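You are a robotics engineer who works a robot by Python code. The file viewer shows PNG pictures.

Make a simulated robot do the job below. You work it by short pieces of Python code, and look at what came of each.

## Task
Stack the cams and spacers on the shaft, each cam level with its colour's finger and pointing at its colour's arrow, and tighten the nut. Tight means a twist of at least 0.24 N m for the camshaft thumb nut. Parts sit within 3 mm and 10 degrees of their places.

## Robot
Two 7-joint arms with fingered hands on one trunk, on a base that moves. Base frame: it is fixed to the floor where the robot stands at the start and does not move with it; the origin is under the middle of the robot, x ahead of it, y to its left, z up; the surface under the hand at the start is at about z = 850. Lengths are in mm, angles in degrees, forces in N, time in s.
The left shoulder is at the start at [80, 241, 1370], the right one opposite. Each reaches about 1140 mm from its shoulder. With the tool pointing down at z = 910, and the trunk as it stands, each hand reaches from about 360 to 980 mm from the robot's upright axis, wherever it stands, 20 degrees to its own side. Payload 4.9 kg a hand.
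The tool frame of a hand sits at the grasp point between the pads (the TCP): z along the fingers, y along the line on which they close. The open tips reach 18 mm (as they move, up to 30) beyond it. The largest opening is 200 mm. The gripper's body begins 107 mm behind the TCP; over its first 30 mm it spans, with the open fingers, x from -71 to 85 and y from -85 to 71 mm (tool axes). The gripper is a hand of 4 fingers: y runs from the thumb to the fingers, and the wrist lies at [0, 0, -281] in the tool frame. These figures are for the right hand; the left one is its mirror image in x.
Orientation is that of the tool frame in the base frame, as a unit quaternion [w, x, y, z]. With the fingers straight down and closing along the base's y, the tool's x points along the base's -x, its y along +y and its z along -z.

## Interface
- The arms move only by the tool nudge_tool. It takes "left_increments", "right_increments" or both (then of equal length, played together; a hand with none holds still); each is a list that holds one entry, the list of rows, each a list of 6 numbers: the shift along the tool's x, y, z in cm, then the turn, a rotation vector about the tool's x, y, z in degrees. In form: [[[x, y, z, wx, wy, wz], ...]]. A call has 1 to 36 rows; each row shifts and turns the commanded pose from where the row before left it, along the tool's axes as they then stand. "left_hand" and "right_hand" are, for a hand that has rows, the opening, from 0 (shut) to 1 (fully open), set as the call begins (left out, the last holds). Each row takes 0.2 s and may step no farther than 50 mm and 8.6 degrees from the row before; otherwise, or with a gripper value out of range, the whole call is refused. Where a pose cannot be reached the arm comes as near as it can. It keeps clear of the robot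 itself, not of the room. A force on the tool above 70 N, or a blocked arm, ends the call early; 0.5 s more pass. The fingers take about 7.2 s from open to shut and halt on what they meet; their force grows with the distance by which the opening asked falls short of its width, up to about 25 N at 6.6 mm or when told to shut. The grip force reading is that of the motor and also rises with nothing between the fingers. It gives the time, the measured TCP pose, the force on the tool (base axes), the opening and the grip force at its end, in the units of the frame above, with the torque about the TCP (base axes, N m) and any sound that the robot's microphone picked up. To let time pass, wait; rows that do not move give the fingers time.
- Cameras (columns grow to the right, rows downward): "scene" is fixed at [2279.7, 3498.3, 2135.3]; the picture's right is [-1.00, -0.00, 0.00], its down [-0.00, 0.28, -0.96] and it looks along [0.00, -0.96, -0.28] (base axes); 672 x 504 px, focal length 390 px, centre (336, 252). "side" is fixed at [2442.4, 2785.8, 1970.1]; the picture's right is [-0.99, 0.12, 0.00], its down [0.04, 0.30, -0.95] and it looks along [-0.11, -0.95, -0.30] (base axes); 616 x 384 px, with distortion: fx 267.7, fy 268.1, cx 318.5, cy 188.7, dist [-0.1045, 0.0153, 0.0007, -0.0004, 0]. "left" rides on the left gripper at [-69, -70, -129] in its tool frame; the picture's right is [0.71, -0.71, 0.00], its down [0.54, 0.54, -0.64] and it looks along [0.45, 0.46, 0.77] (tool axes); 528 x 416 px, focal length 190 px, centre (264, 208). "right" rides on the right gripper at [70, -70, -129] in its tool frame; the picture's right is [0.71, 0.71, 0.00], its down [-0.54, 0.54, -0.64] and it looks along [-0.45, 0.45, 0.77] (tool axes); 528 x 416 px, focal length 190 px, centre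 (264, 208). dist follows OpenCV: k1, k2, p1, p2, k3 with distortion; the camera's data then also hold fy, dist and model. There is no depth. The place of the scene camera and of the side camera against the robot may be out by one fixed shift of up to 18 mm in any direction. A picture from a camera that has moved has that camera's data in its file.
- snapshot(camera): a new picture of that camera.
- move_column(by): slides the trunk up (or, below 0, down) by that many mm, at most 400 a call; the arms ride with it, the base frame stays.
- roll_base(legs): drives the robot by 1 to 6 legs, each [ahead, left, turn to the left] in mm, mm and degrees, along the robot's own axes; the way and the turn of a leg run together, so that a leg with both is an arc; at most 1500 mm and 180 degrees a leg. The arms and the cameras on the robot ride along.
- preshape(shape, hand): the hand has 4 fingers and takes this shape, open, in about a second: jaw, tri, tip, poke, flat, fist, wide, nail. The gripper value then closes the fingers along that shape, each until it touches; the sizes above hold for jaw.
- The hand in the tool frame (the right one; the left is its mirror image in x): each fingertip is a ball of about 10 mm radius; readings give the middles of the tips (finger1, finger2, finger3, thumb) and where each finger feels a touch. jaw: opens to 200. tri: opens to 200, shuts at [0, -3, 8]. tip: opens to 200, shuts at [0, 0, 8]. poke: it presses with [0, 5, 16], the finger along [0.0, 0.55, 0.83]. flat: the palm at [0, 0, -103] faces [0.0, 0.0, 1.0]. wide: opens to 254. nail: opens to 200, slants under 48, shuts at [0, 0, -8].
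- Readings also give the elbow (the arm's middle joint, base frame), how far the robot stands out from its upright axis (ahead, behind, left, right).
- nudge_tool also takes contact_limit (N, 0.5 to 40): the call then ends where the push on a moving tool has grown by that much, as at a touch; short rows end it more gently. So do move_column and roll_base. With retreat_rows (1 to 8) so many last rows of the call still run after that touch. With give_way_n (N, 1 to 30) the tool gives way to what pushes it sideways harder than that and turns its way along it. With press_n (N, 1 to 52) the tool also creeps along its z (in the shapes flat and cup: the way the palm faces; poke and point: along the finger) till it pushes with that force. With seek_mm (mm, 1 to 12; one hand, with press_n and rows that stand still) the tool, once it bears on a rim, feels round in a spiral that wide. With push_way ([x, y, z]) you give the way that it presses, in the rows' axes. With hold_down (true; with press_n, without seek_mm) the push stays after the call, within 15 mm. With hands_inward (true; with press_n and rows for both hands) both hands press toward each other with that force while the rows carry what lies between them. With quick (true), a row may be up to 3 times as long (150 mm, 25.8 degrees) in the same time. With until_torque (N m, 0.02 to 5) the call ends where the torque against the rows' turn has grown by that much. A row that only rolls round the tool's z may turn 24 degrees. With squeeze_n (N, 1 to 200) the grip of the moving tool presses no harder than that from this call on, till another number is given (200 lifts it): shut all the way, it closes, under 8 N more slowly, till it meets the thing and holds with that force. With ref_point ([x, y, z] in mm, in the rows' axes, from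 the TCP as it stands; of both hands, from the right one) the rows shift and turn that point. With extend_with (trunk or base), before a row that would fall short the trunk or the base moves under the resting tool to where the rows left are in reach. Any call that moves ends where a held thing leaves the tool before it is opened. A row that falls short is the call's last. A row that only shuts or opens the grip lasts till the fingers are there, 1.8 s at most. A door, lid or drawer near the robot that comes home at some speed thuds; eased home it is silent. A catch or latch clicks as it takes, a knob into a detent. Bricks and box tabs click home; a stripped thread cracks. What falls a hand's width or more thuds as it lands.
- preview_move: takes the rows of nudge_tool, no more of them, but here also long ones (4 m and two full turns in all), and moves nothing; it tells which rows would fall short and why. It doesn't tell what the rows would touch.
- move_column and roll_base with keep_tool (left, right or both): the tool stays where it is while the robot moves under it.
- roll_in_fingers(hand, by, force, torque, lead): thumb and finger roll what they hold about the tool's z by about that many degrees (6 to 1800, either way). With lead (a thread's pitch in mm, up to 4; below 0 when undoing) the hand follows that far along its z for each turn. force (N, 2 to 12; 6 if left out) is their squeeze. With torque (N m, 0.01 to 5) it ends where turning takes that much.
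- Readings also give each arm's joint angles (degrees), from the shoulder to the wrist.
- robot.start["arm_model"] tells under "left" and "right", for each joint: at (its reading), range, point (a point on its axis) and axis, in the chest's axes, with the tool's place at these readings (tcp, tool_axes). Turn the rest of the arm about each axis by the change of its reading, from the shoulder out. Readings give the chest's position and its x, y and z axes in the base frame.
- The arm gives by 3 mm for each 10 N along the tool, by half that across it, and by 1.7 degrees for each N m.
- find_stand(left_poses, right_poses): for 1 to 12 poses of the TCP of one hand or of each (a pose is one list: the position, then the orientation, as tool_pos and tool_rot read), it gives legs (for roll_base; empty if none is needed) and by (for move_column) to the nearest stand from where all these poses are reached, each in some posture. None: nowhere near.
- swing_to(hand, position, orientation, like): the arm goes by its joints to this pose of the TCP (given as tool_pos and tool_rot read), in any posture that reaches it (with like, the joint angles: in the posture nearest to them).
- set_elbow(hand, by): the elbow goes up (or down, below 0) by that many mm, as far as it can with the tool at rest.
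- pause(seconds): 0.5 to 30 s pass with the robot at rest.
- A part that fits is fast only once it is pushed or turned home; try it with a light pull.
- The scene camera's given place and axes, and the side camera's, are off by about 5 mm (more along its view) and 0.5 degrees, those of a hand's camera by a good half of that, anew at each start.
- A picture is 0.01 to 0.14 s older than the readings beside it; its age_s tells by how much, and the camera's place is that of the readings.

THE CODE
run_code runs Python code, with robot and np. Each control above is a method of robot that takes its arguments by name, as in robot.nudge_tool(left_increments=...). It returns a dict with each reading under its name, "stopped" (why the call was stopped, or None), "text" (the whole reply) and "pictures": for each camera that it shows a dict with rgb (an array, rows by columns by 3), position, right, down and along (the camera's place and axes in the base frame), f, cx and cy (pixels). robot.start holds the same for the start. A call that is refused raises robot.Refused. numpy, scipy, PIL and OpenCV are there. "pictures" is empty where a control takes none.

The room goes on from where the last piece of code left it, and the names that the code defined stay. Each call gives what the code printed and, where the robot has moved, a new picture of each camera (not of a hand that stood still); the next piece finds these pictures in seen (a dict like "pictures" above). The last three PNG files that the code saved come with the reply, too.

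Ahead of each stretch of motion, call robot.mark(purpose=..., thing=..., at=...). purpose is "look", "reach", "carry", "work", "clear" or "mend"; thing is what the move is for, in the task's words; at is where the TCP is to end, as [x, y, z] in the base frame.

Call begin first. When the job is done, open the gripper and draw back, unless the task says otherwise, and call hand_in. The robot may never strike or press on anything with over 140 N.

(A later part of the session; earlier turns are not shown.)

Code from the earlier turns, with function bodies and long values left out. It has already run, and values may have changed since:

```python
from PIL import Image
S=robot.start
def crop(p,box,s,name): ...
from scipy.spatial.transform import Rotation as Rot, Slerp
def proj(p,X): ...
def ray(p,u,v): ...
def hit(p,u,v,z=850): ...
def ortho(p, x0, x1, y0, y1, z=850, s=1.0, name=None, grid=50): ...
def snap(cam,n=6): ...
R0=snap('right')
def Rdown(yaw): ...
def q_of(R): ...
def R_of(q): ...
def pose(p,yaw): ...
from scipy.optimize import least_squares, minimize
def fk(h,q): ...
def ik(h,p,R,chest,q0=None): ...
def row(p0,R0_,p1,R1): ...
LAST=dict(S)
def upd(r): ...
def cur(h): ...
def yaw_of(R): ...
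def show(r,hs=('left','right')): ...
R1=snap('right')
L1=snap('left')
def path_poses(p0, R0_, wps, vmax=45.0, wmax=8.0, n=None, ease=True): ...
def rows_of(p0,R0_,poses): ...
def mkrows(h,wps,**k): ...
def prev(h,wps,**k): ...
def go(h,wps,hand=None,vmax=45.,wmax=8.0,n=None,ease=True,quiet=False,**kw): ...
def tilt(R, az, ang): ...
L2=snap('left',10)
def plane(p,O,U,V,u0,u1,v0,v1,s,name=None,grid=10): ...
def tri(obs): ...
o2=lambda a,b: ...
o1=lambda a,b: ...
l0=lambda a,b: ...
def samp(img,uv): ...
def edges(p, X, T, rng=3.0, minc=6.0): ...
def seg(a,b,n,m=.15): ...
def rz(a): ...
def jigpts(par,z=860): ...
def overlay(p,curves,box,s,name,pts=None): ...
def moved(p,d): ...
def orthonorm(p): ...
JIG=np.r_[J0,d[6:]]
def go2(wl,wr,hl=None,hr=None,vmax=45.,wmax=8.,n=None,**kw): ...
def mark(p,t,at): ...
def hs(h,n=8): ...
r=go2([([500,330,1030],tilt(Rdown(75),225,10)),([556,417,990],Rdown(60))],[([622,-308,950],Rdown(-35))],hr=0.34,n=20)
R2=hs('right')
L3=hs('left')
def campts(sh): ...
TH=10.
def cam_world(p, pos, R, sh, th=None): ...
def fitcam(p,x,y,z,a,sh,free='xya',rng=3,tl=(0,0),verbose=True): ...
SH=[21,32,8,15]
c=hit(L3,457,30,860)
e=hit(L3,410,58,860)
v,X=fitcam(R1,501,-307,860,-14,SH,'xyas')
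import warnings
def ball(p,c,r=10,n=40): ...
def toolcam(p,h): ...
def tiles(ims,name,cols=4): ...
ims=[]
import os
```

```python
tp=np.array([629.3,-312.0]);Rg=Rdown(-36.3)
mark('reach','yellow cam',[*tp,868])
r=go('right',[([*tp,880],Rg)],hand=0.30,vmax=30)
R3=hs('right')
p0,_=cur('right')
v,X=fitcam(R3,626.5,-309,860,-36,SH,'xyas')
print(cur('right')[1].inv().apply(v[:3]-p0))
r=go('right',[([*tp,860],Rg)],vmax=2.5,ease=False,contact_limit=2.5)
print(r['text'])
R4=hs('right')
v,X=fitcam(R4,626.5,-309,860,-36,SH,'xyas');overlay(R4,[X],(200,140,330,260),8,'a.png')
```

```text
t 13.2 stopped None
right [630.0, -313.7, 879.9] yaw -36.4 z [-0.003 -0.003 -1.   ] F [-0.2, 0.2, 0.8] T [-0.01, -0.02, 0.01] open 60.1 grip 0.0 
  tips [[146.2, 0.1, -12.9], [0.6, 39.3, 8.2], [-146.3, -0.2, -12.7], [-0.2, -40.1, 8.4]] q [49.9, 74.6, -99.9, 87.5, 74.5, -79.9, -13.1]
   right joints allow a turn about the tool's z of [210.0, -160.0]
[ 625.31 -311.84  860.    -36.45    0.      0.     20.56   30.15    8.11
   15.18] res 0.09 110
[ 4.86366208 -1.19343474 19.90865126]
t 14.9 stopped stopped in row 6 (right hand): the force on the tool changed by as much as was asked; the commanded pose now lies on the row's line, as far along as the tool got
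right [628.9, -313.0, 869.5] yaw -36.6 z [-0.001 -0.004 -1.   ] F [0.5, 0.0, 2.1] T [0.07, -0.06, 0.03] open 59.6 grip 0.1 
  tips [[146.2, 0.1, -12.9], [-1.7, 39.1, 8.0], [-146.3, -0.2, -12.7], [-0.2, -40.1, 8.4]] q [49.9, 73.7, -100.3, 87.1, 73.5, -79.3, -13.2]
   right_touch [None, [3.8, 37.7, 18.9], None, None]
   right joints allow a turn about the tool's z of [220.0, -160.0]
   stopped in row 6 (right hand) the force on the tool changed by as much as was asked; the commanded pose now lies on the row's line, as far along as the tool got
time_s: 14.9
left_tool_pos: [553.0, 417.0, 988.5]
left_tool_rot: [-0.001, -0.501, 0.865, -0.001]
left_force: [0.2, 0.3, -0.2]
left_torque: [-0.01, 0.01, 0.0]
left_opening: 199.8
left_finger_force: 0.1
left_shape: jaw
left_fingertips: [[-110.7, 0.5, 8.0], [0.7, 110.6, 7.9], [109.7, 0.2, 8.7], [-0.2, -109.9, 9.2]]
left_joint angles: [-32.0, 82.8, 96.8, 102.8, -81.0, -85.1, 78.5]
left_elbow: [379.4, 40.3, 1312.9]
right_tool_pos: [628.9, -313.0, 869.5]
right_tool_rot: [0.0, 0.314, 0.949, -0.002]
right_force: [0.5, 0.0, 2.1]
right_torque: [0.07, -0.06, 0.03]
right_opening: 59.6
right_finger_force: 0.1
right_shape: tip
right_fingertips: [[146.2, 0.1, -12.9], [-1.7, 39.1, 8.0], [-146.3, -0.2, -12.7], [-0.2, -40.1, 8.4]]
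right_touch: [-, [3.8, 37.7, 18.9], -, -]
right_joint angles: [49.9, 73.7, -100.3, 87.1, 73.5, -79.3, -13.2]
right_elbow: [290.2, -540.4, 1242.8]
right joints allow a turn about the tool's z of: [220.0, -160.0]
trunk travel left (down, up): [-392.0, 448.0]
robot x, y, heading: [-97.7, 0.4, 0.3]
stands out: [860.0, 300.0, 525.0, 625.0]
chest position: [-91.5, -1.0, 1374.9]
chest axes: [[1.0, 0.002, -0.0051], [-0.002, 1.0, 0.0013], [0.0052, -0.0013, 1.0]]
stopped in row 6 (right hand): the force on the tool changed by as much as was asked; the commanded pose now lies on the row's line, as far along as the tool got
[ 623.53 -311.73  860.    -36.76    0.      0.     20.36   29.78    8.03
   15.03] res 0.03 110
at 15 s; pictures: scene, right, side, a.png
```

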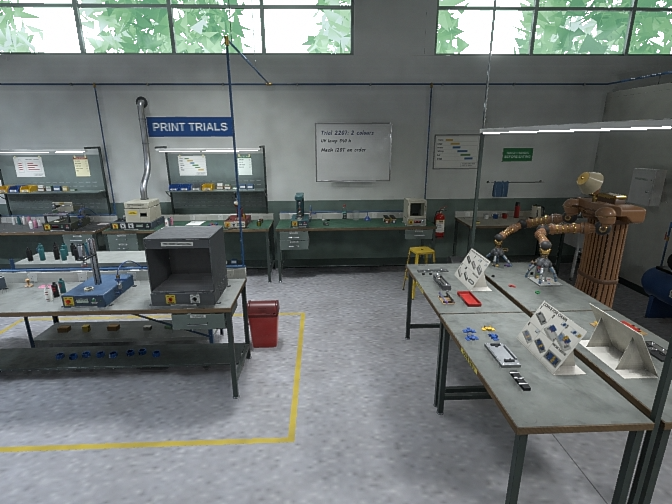

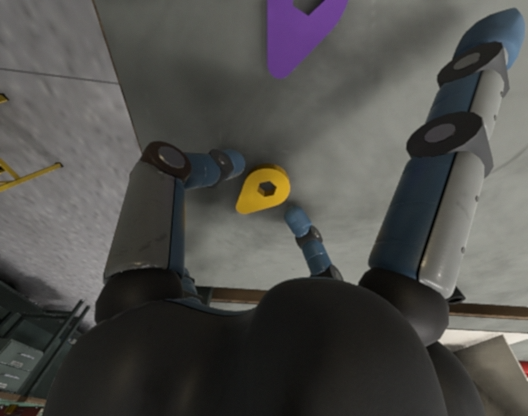

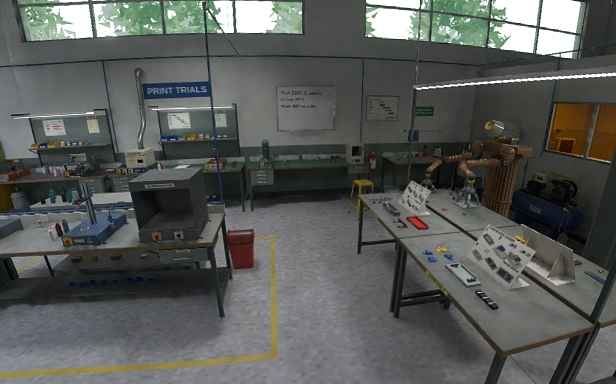

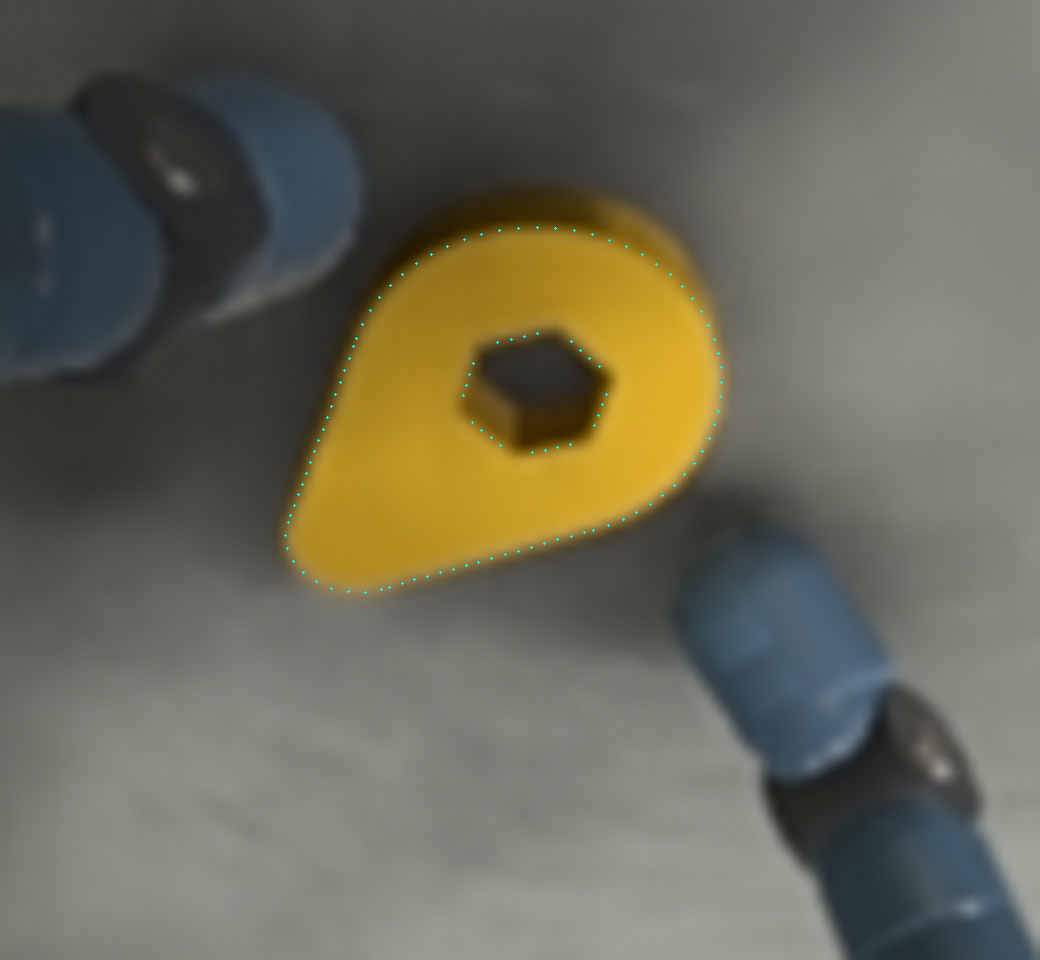

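```python
def grip(h,val,n=1,**kw):
    r=upd(robot.nudge_tool(**{h+'_increments':[[[0]*6]*n],h+'_hand':float(val)},**kw));show(r,(h,));return r
r=grip('right',0,squeeze_n=10)
R5=hs('right')
p0,Rc=cur('right')
mark('carry','yellow cam',[367,162,1040])
r=go('right',[(p0+[0,0,32],Rg)],vmax=10)
R6=hs('right')
for p in(R5,R6):
    v,X=fitcam(p,*(p['tp']+[-3,2,-13]),-36,[21,31.5,8.4,15.7],'xyzat');print(p['tR'].inv().apply(v[:3]-p['tp']).round(2))
overlay(R6,[X],(200,140,330,260),8,'a.png')
```

```text
t 16.6 stopped None
right [627.2, -312.7, 869.0] yaw -36.4 z [-0.001 -0.004 -1.   ] F [-0.1, 0.9, -0.4] T [-0.01, 0.0, -0.03] open 39.1 grip 4.9 
  tips [[132.8, -0.2, -3.3], [-0.6, 27.6, 7.9], [-133.7, 0.0, -3.1], [0.0, -27.6, 8.2]] q [49.9, 73.7, -100.4, 87.1, 73.5, -79.4, -13.1]
   left_mean force [0.12, -0.11, -0.12]
   right_mean force [0.15, 0.13, 0.84]
   right_touch [None, [0.3, 20.6, 9.2], None, [0.6, -21.1, 8.8]]
   right joints allow a turn about the tool's z of [220.0, -160.0]
t 18.2 stopped None
right [627.9, -311.4, 901.7] yaw -36.5 z [-0.001  0.003 -1.   ] F [-0.9, -1.4, 0.4] T [0.01, 0.01, 0.01] open 39.0 grip 4.8 
  tips [[124.0, -0.5, 2.8], [0.0, 29.3, 8.0], [-124.1, 0.2, 2.6], [0.0, -27.6, 8.2]] q [50.7, 75.2, -98.2, 89.2, 75.1, -81.6, -12.8]
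   right_touch [None, [1.5, 21.0, 8.9], None, [0.5, -21.1, 9.7]]
   right joints allow a turn about the tool's z of [210.0, -160.0]
[ 6.2782e+02 -3.0970e+02  8.5556e+02 -3.6660e+01  1.1000e-01  1.7100e+00
  2.1000e+01  3.1500e+01  8.4000e+00  1.5700e+01] res 0.1 99
[ 1.29  2.84 13.43]
[ 6.2888e+02 -3.0945e+02  8.8505e+02 -3.6370e+01  1.0000e-01  3.4300e+00
  2.1000e+01  3.1500e+01  8.4000e+00  1.5700e+01] res 0.1 99
[ 0.32  2.13 16.66]
at 18 s; pictures: scene, right, side, a.png
```

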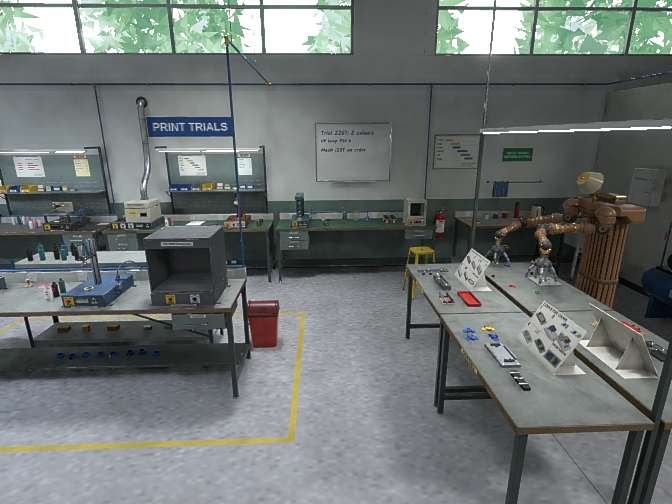

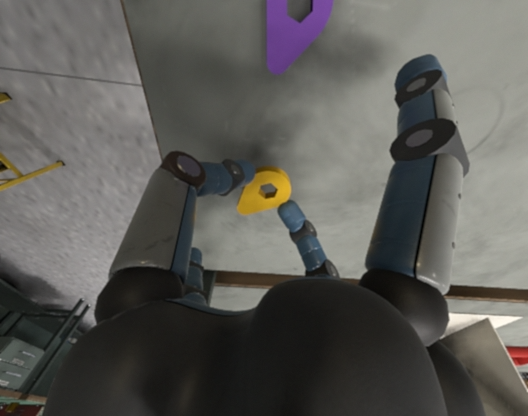

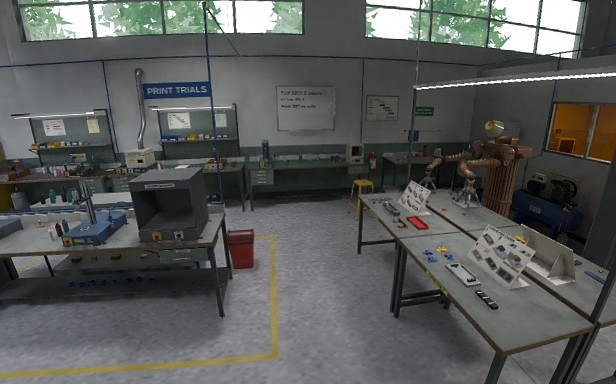

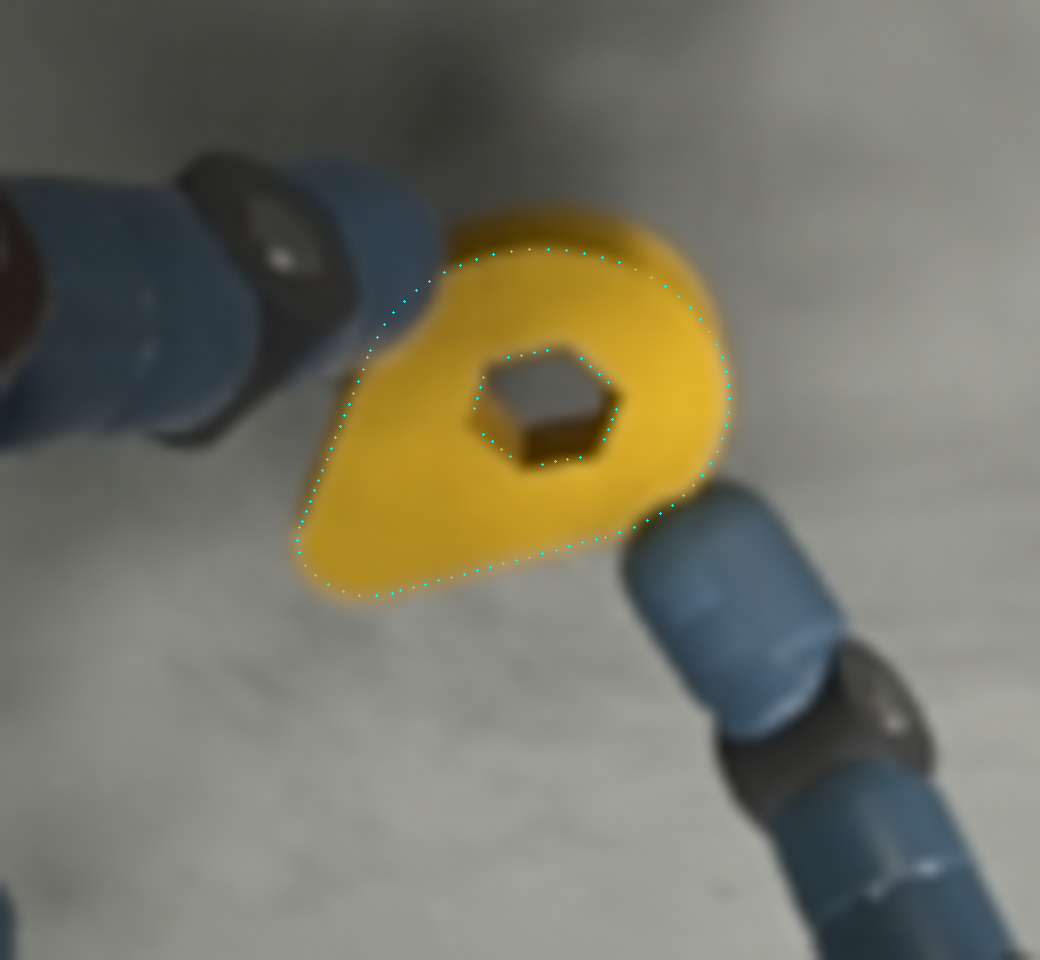

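```python
def fitjig(p,x=366.,y=160.,z=860.,a=1.76,free6=True,rngs=(5,4,2.5,1.5,1.5),verbose=True,name=None):
    v=np.array([x,y,z,a,0,0.]);X0,T0=jigpts(np.r_[0,0,0,JIG[3:]],0)
    def W(v):
        R=Rot.from_rotvec(np.radians([v[4],v[5],0]))*rz(v[3]);return R.apply(X0)+v[:3],R.apply(T0)
    for it,rg in enumerate(rngs):
        X,T=W(v);m,n,st,ok=edges(p,X,T,rg)
        def f(q): return np.r_[((proj(p,W(q)[0])-m)*n).sum(1)[ok]]
        idx=[0,1,2,3] if (it<2 or not free6) else [0,1,2,3,4,5]
        def g(q):
            w=v.copy();w[idx]=q;return f(w)
        rr=least_squares(g,v[idx],loss='cauchy',f_scale=1. if it<2 else .2);v[idx]=rr.x
    if verbose:print('jig',v.round(2),'res',np.median(abs(rr.fun)).round(2),(abs(rr.fun)<.3).sum())
    return v,W(v)[0]
np.set_printoptions(suppress=True,linewidth=160)
fitjig(R1,368,166,rngs=(2.5,2,1.5,1.5),free6=False)
wp=[([560,-190,1010],Rdown(15)),([430,40,1055],Rdown(105)),([369,161,1050],Rdown(151.8))]
prev('right',wp)
```

```text
jig [369.24 167.4  857.99   2.23   0.     0.  ] res 0.1 112
26 rows: right hand would fall short: row 17, 18, 19, 20, 21, 22, 23, 24, 25 (row 17: the arm would meet the other arm; short by 22.0 mm and 8.0 degrees; the last pose is in reach with the trunk moved by 100.0 mm; with extend_with the robot looks for a place from which the rows are in reach)
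right fingertips at the last pose, as now bent (base frame): [[479.0, 102.0, 1045.0], [356.0, 135.0, 1040.0], [261.0, 219.0, 1045.0], [383.0, 185.0, 1040.0]]
at 18 s; pictures: scene, side
```

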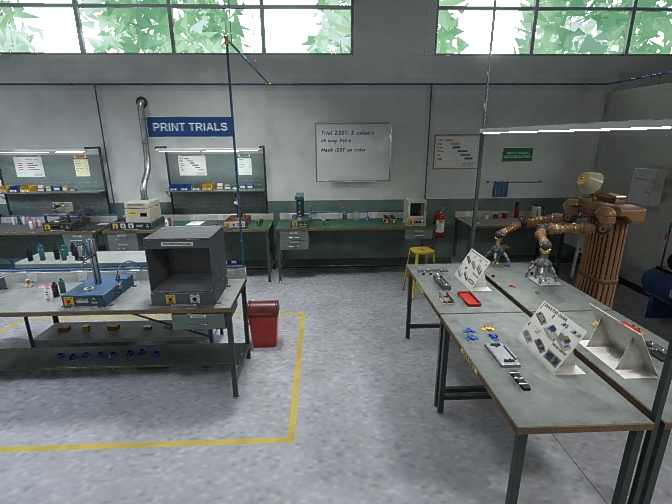

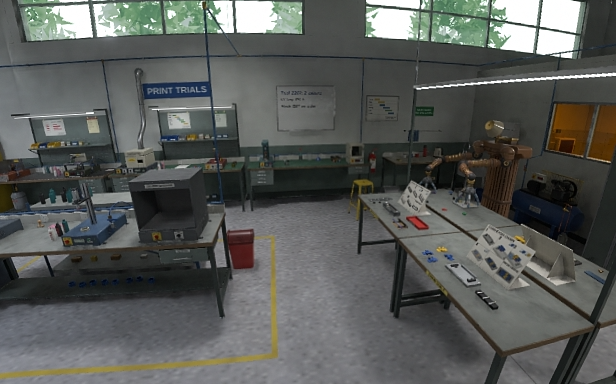

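```python
r=upd(robot.roll_base(legs=[[0,140,0]]));show(r);print(r['chest position'],r['left_elbow'])
R7=hs('right')
wp=[([545,-70,1010],Rdown(20)),([430,80,1052],Rdown(105)),([369,163,1050],Rdown(152))]
wl=[([480,740,1060],Rdown(75)),([330,900,1120],Rdown(90))]
n=len(mkrows('right',wp))
rl=mkrows('left',wl,n=14);rl=rl+[[0]*6]*(n-len(rl));rr_=mkrows('right',wp)
print(robot.preview_move(left_increments=[rl],right_increments=[rr_])['text'])
ortho(L1,100,900,600,1500,s=1,name='a.png',grid=100)
```

```text
t 20.0 stopped None
left [551.9, 558.9, 988.1] yaw 60.4 z [ 0.    -0.004 -1.   ] F [0.2, 0.3, 0.1] T [-0.04, -0.02, 0.02] open 199.8 grip 0.0 
  tips [[-110.7, 0.5, 8.0], [0.7, 110.6, 7.9], [109.7, 0.2, 8.7], [-0.2, -109.9, 9.2]] q [-32.0, 82.8, 96.8, 102.8, -81.0, -85.1, 78.4]
right [629.7, -169.5, 900.9] yaw -36.3 z [-0.003  0.003 -1.   ] F [0.2, 1.0, -0.8] T [-0.02, 0.01, -0.01] open 38.9 grip 4.7 
  tips [[124.0, -0.5, 2.8], [0.0, 29.3, 8.0], [-124.1, 0.2, 2.6], [0.0, -27.6, 8.2]] q [50.6, 75.2, -98.2, 89.1, 75.1, -81.6, -12.8]
   right_touch [None, [-0.1, 20.7, 8.9], None, [1.4, -21.2, 9.2]]
[-90.1, 137.8, 1375.1] [381.6, 183.4, 1313.5]
every row is in reach
left fingertips at the last pose, as now bent (base frame): [[330.0, 1008.0, 1112.0], [220.0, 898.0, 1112.0], [330.0, 788.0, 1112.0], [440.0, 899.0, 1112.0]]
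right fingertips at the last pose, as now bent (base frame): [[478.0, 103.0, 1047.0], [355.0, 136.0, 1042.0], [259.0, 220.0, 1047.0], [382.0, 186.0, 1042.0]]
at 20 s; pictures: scene, right, left, side, a.png
```

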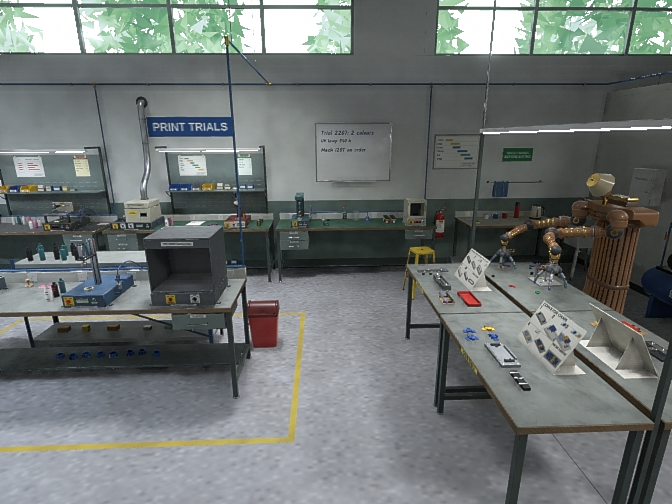

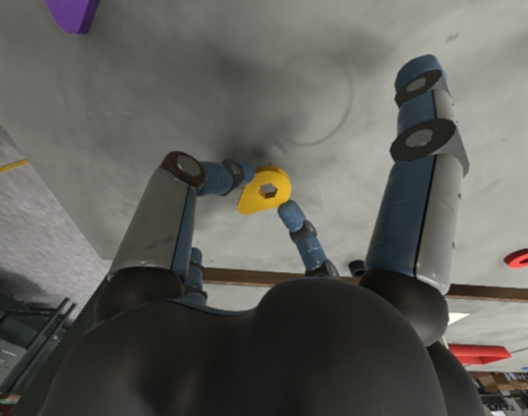

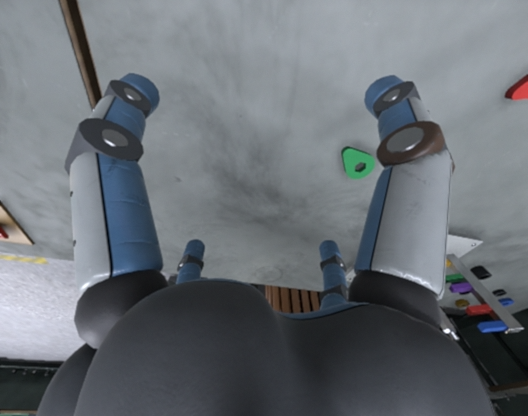

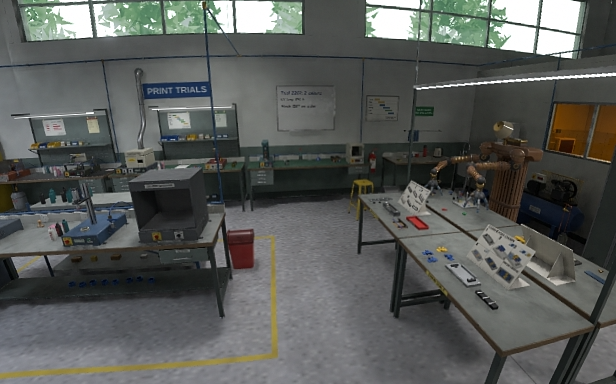

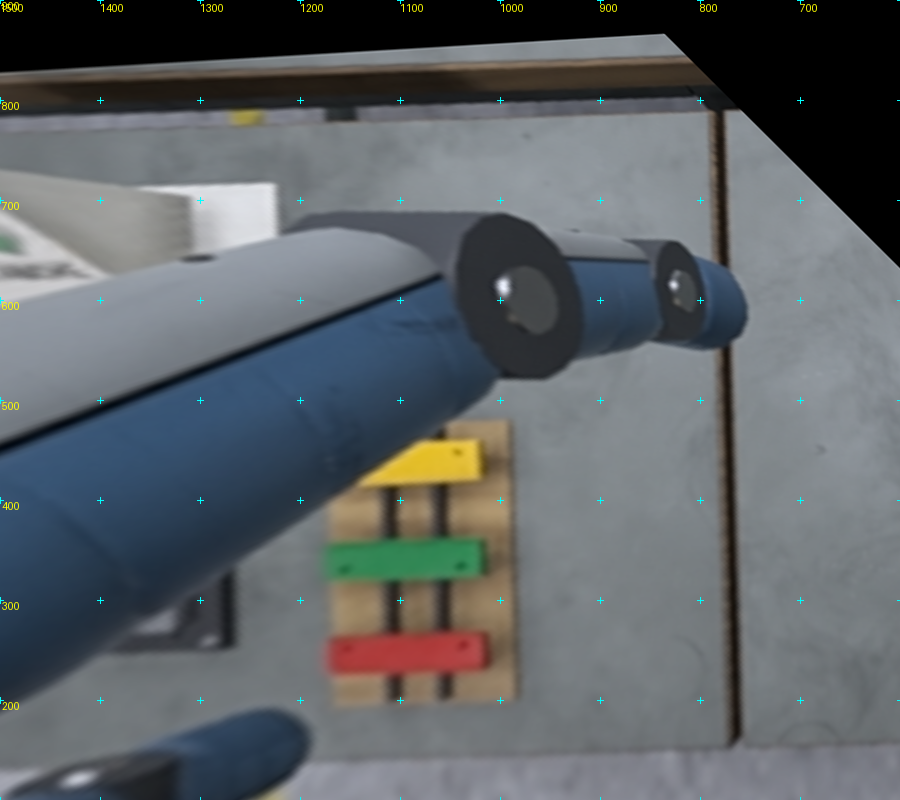

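```python
wp=[([555,-80,1015],Rdown(20)),([440,70,1052],Rdown(105)),([369,163,1050],Rdown(152))]
wl=[([480,720,1060],tilt(Rdown(95),270,10)),([350,820,1120],tilt(Rdown(133),270,22))]
rr_=mkrows('right',wp);n=len(rr_)
rl=mkrows('left',wl,n=14);rl=rl+[[0]*6]*(n-len(rl))
print([(round(np.hypot(p[0]-415,p[1]-88)),round(p[2])) for p,R in path_poses(*cur('right'),wp)])
t=robot.preview_move(left_increments=[rl],right_increments=[rr_])['text'];print(t)
if t.startswith('every'):
    r=upd(robot.nudge_tool(left_increments=[rl],right_increments=[rr_]));show(r);print(r['left_elbow'],r['right_elbow'])
    R8=hs('right')
    vj,Xj=fitjig(R8,368,163,856)
    v,X=fitcam(R8,*(R8['tp']+R8['tR'].apply([.5,2,15])),152,[21,31.5,8.4,15.7],'xyzat')
    overlay(R8,[X,Xj],(160,20,380,230),5.5,'a.png')
```

```text
[(331, 906), (319, 922), (303, 942), (287, 961), (271, 978), (255, 993), (238, 1005), (222, 1014), (205, 1020), (188, 1025), (171, 1030), (154, 1035), (137, 1039), (120, 1043), (102, 1046), (85, 1049), (67, 1050), (49, 1052), (31, 1052), (14, 1052), (12, 1052), (29, 1052), (48, 1051), (68, 1051), (83, 1050), (88, 1050)]
every row is in reach
left fingertips at the last pose, as now bent (base frame): [[275.0, 890.0, 1082.0], [270.0, 746.0, 1140.0], [425.0, 741.0, 1143.0], [431.0, 885.0, 1084.0]]
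right fingertips at the last pose, as now bent (base frame): [[478.0, 104.0, 1047.0], [355.0, 136.0, 1041.0], [259.0, 220.0, 1047.0], [382.0, 187.0, 1042.0]]
t 26.4 stopped None
left [350.9, 816.8, 1118.8] yaw 130.8 z [-0.002 -0.374 -0.927] F [-1.5, 0.3, -0.4] T [0.02, -0.01, 0.0] open 199.8 grip 0.0 
  tips [[-110.7, 0.5, 8.0], [0.7, 110.6, 7.9], [109.7, 0.2, 8.7], [-0.2, -109.9, 9.2]] q [12.4, 101.1, 101.2, 93.0, -105.7, -99.7, 119.4]
right [368.9, 161.6, 1050.5] yaw 151.8 z [ 0.002  0.001 -1.   ] F [0.2, -0.3, -0.2] T [0.0, -0.04, 0.0] open 37.2 grip 5.0 
  tips [[123.4, 0.1, 1.3], [-0.4, 28.2, 8.0], [-123.3, 0.1, 2.7], [0.0, -27.6, 8.2]] q [25.0, 87.7, -95.4, 126.2, 84.6, -86.9, -139.9]
   right_touch [None, [1.0, 20.8, 10.2], None, [0.3, -21.5, 11.3]]
   left joints allow a turn about the tool's z of [300.0, -50.0]
   right joints allow a turn about the tool's z of [310.0, -30.0]
[400.2, 516.8, 1460.5] [405.5, -251.0, 1359.1]
jig [368.9  159.15 856.81   2.25  -0.13  -0.04] res 0.1 129
[ 369.19  159.72 1036.79  150.77   -0.41    2.52   21.     31.5     8.4    15.7 ] res 0.18 100
at 26 s; pictures: scene, right, left, side, a.png
```

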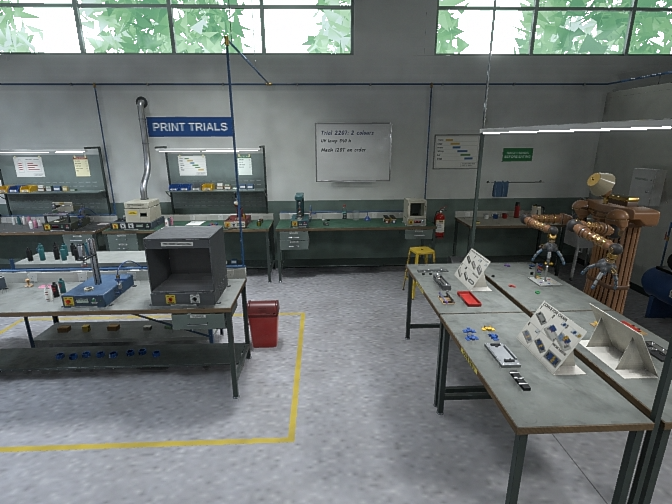

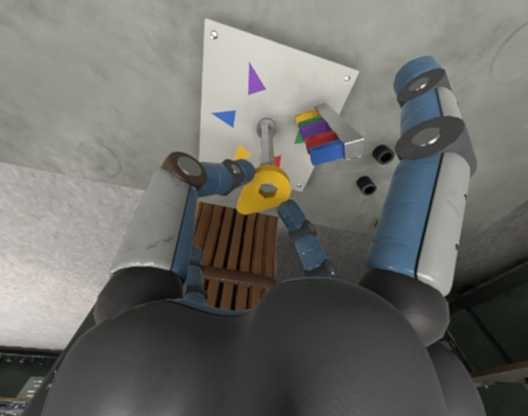

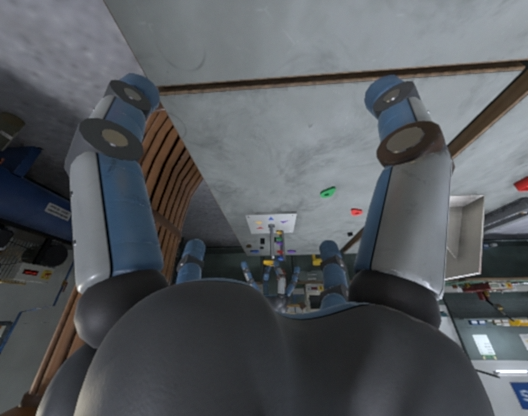

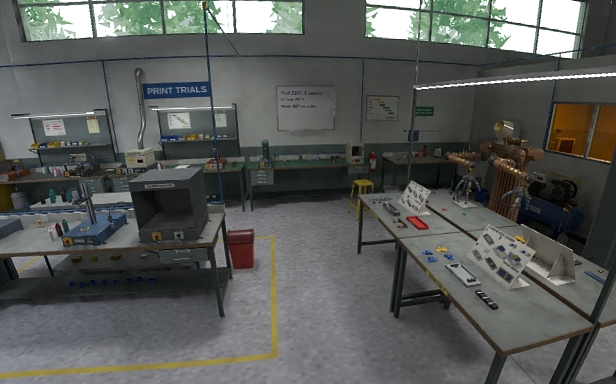

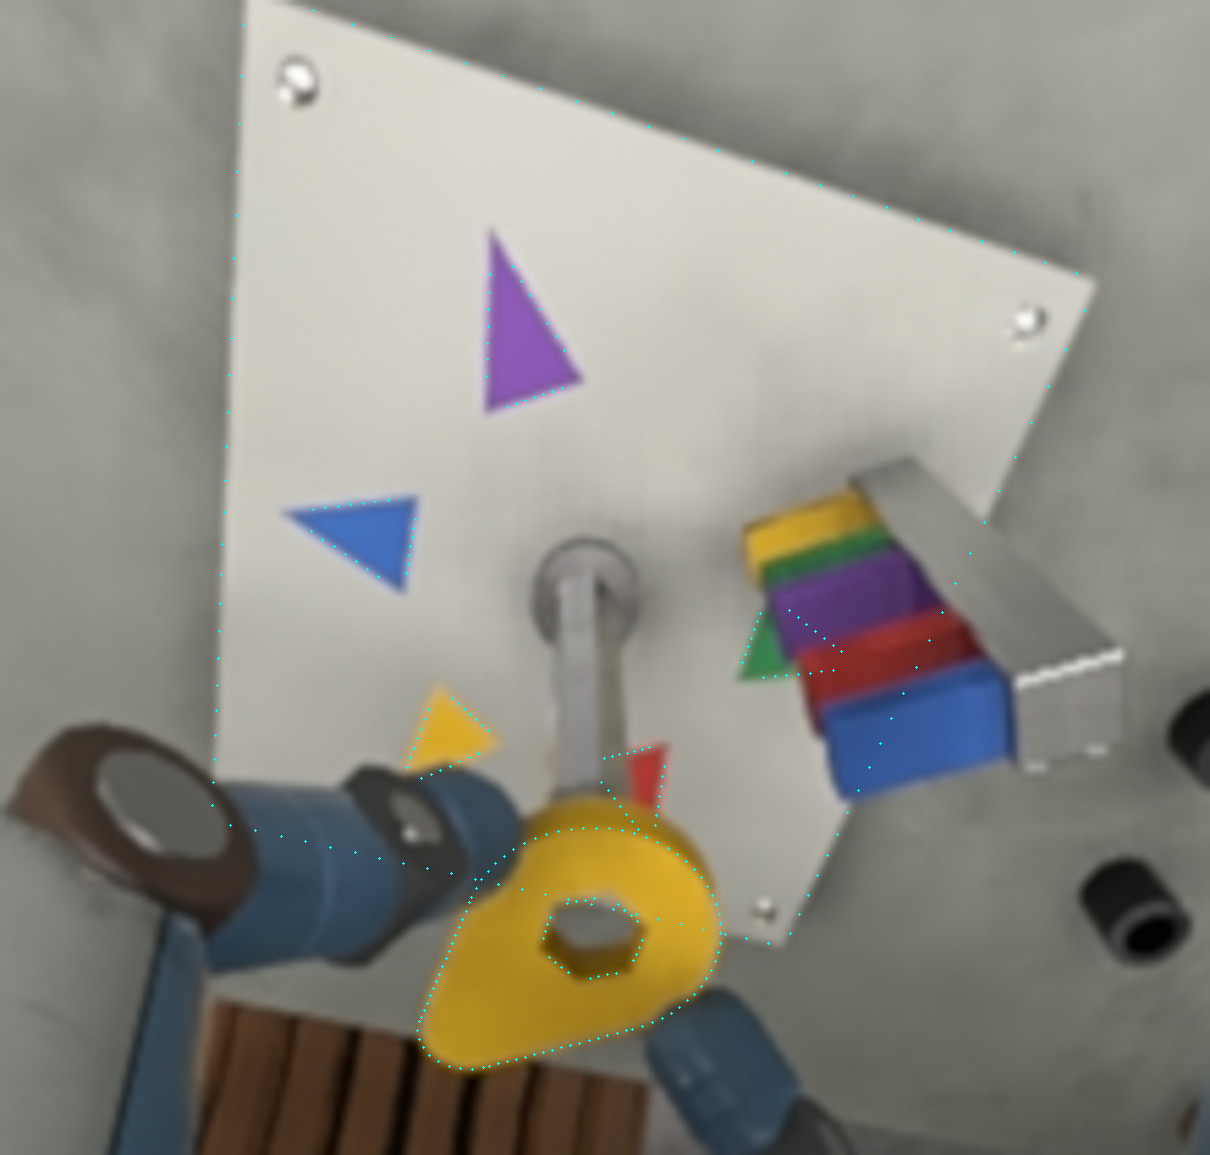

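```python
SH=[21,31.5,8.4,15.7]
def fitcam2(p,pos,a,sh,tls=(0,5,10,15,-5,-10)):
    best=None
    for ty in tls:
        v,X=fitcam(p,*pos,a,sh,'xyza',tl=(0,ty),verbose=False)
        v,X=fitcam(p,*v[:4],sh,'xyzat',tl=v[4:6],verbose=False,rng=2)
        Xw,T,_=cam_world(p,v[:3],rz(v[3])*Rot.from_rotvec(np.radians([v[4],v[5],0])),sh);m,n,st,ok=edges(p,Xw,T,1.5)
        e=np.where(ok,abs(((proj(p,Xw)-m)*n).sum(1)),1);c=np.log1p((np.minimum(e,1)/.15)**2).mean()
        if best is None or c<best[0]:best=(c,v,X)
    print('cam',best[1][:6].round(2),'cost %.2f'%best[0],'tool',p['tR'].inv().apply(best[1][:3]-p['tp']).round(2));return best[1:]
ims=[]
for p,a in((R4,-36),(R5,-36),(R6,-36),(R7,-36),(R8,152)):
    v,X=fitcam2(p,p['tp']+p['tR'].apply([1,2,14]),a,SH)
    overlay(p,[X],(228,155,302,225),6,'t.png');ims.append(Image.open('t.png').copy())
tiles(ims,'a.png',3);os.remove('t.png')
L4=hs('left');crop(L4,(235,205,310,300),11,'b.png')
```

```text
cam [ 626.91 -311.1   854.82  -36.08    1.06    1.12] cost 0.26 tool [ 2.75  0.39 14.68]
cam [ 627.82 -309.7   855.56  -36.64    0.13    1.74] cost 0.81 tool [ 1.29  2.83 13.43]
cam [ 628.83 -309.47  885.09  -36.34    0.01    3.43] cost 1.08 tool [ 0.35  2.09 16.61]
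cam [ 630.1  -166.72  885.53  -35.85   -0.2     3.38] cost 1.06 tool [ 1.26  2.47 15.38]
cam [ 369.03  159.64 1036.55  150.64   -0.35    2.42] cost 1.37 tool [ 1.02  1.7  13.95]
at 26 s; pictures: a.png, b.png
```

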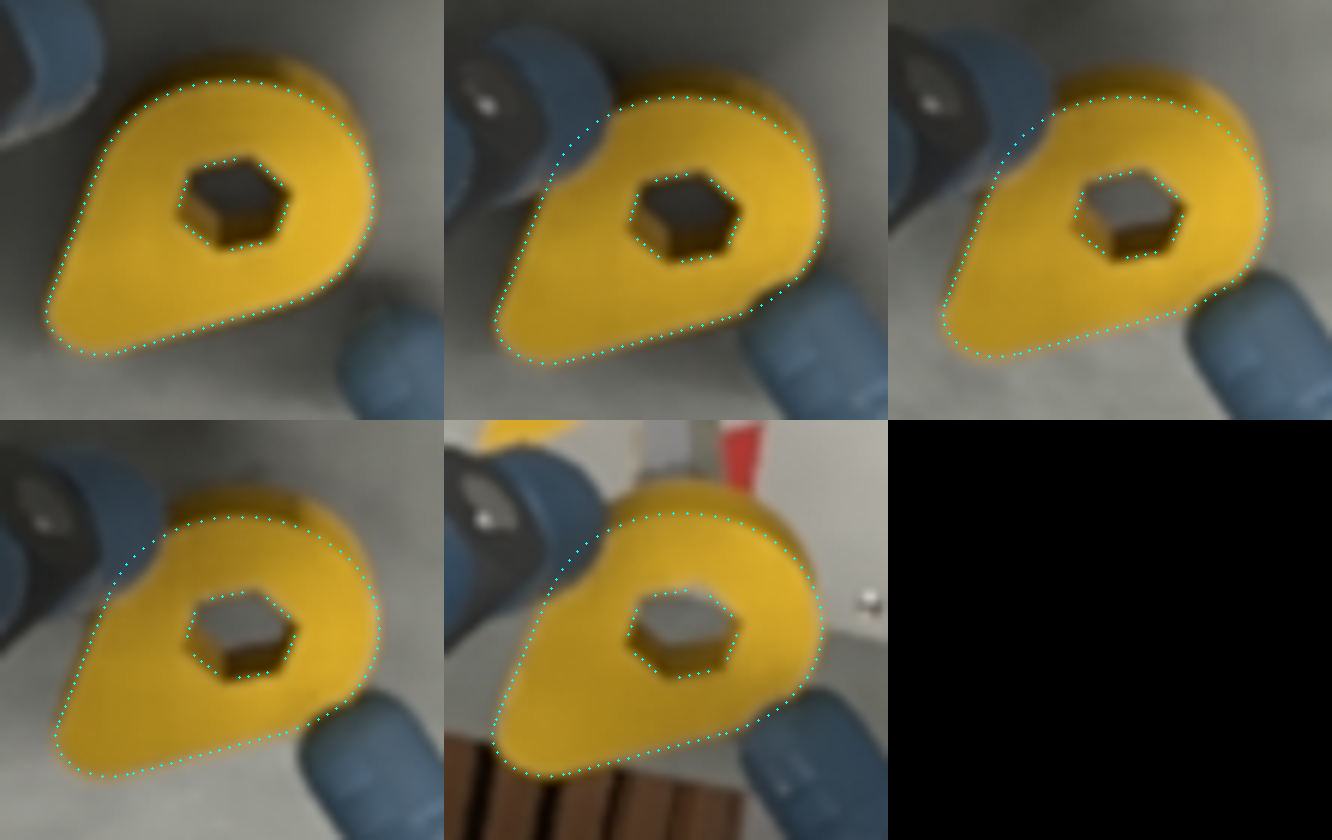

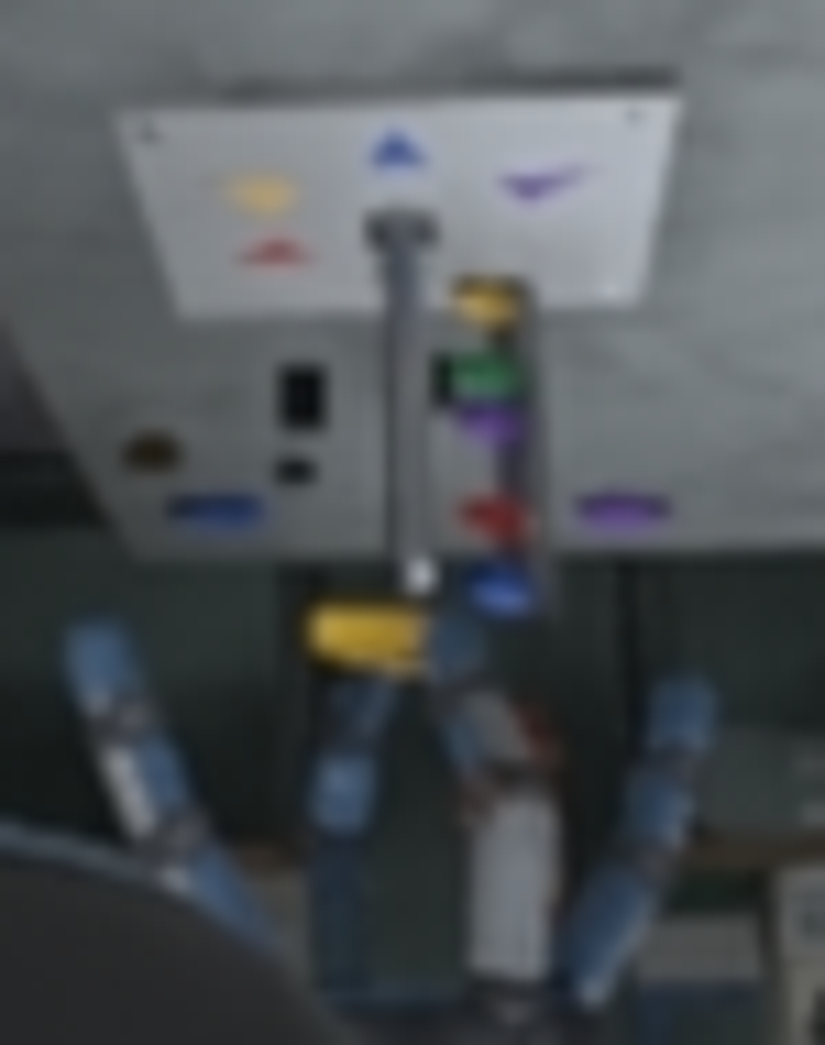

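```python
def rel(h,steps,hand=None,quiet=False,**kw):
    # steps: list of (dx,dy,dz,dyaw) in base axes
    p,R=cur(h);p0,R0_=p,R;poses=[]
    for s in steps:
        p=p+np.array(s[:3],float);R=rz(s[3] if len(s)>3 else 0)*R;poses.append((p,R))
    a={h+'_increments':[rows_of(p0,R0_,poses)]}
    if hand is not None:a[h+'_hand']=float(hand)
    r=upd(robot.nudge_tool(**a,**kw))
    if not quiet:show(r,(h,))
    return r
mark('carry','yellow cam',[369,161.5,920])
r=rel('right',[(0,0,-5,.25)]*4+[(0,0,-4)]*2+[(0,0,-2)]*8+[(0,0,-3)]*2,contact_limit=3)
R9=hs('right')
vj,Xj=fitjig(R9,368,160,856)
v,X=fitcam2(R9,R9['tp']+R9['tR'].apply([1,2,14]),152,SH)
overlay(R9,[X,Xj],(190,110,340,250),8,'a.png')
```

```text
t 28.5 stopped stopped in row 8 (right hand): the force on the tool changed by as much as was asked; the commanded pose now lies on the row's line, as far along as the tool got
right [368.9, 162.7, 1020.1] yaw 153.0 z [ 0.001 -0.002 -1.   ] F [1.1, 2.1, 1.0] T [0.07, 0.0, -0.01] open 38.0 grip 6.8 
  tips [[117.5, -0.3, 6.0], [-0.4, 28.2, 8.0], [-117.8, 0.3, 5.6], [0.0, -27.6, 8.2]] q [24.8, 85.7, -98.3, 125.5, 81.2, -85.8, -141.4]
   right_touch [None, [0.9, 20.9, 9.6], None, [0.9, -21.7, 9.9]]
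   right joints allow a turn about the tool's z of [320.0, -30.0]
   stopped in row 8 (right hand) the force on the tool changed by as much as was asked; the commanded pose now lies on the row's line, as far along as the tool got
jig [369.38 157.28 854.92   2.31  -0.18   0.12] res 0.11 118
cam [ 367.52  157.44 1001.86  151.62    0.12   -0.59] cost 1.57 tool [ 1.11  5.29 18.25]
at 29 s; pictures: scene, right, side, a.png
```

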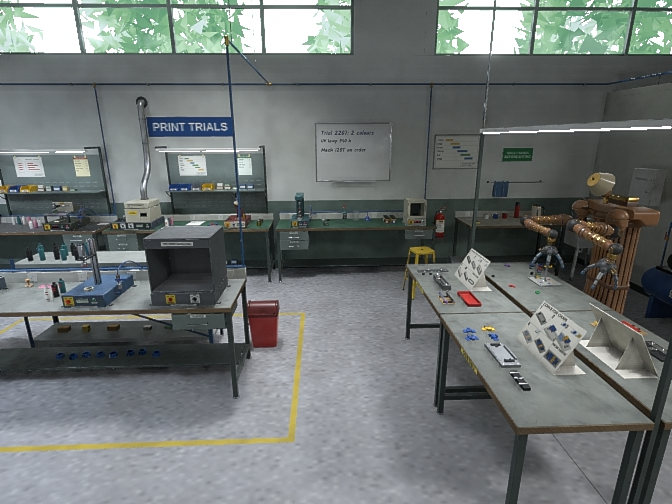

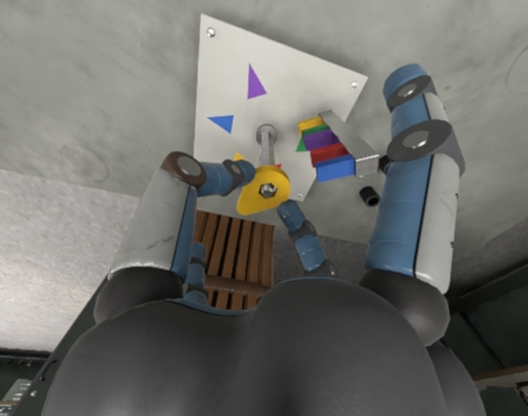

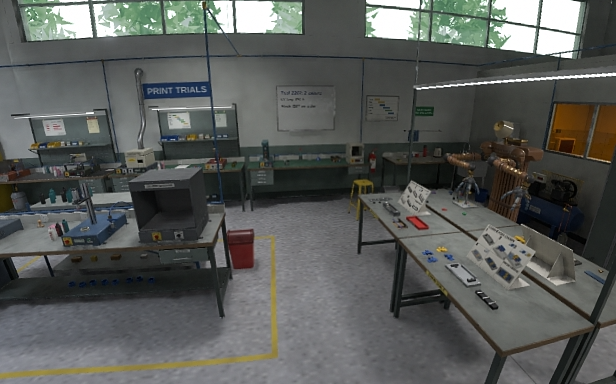

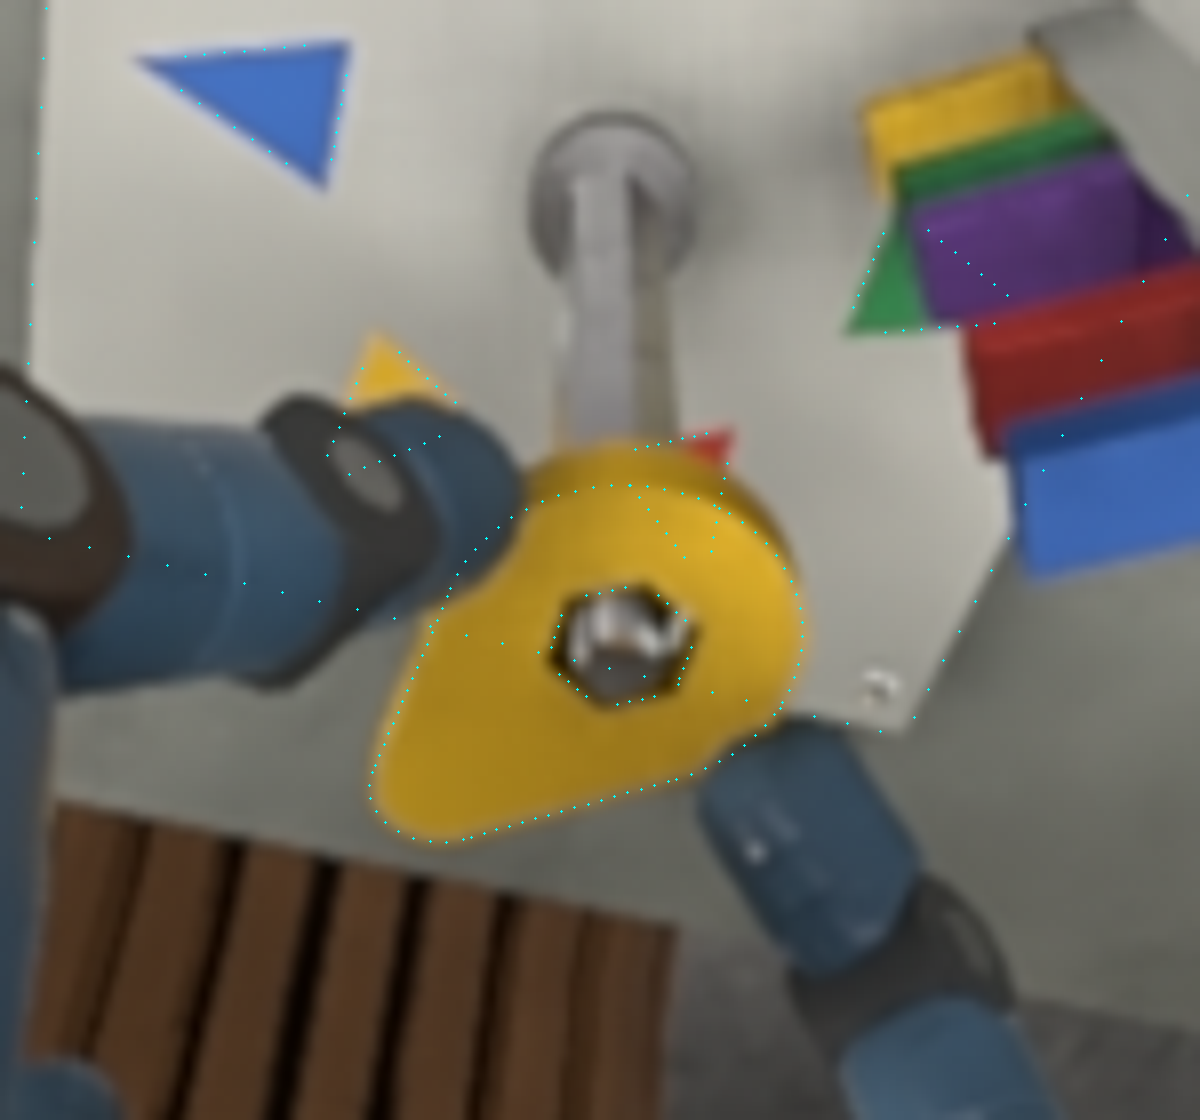

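```python
r=rel('right',[(0.6,0.7,-.3,0)]+[(0,0,-1.5)]*4+[(0,0,-3)]*4,contact_limit=5)
R10=hs('right')
vj,Xj=fitjig(R10,368,160,856)
v,X=fitcam2(R10,R10['tp']+R10['tR'].apply([1,2,14]),152,SH)
overlay(R10,[],(190,110,340,250),8,'a.png')
```

```text
t 30.7 stopped None
right [369.9, 164.3, 1003.2] yaw 153.0 z [ 0.003 -0.003 -1.   ] F [-0.3, 1.8, -0.4] T [0.1, -0.02, 0.04] open 35.7 grip 5.0 
  tips [[122.9, -0.1, 3.1], [-0.4, 28.2, 8.0], [-123.9, -0.1, 2.9], [0.5, -27.5, 8.6]] q [24.7, 84.4, -100.1, 124.9, 79.2, -85.1, -141.6]
   right_touch [None, [0.7, 20.6, 9.8], None, [1.1, -20.6, 10.0]]
   right joints allow a turn about the tool's z of [320.0, -30.0]
jig [369.89 158.26 856.98   2.26  -0.06  -0.03] res 0.11 109
cam [369.68 159.44 986.73 152.56  -0.3   -0.02] cost 2.11 tool [ 1.93  4.41 16.48]
at 31 s; pictures: scene, right, side, a.png
```

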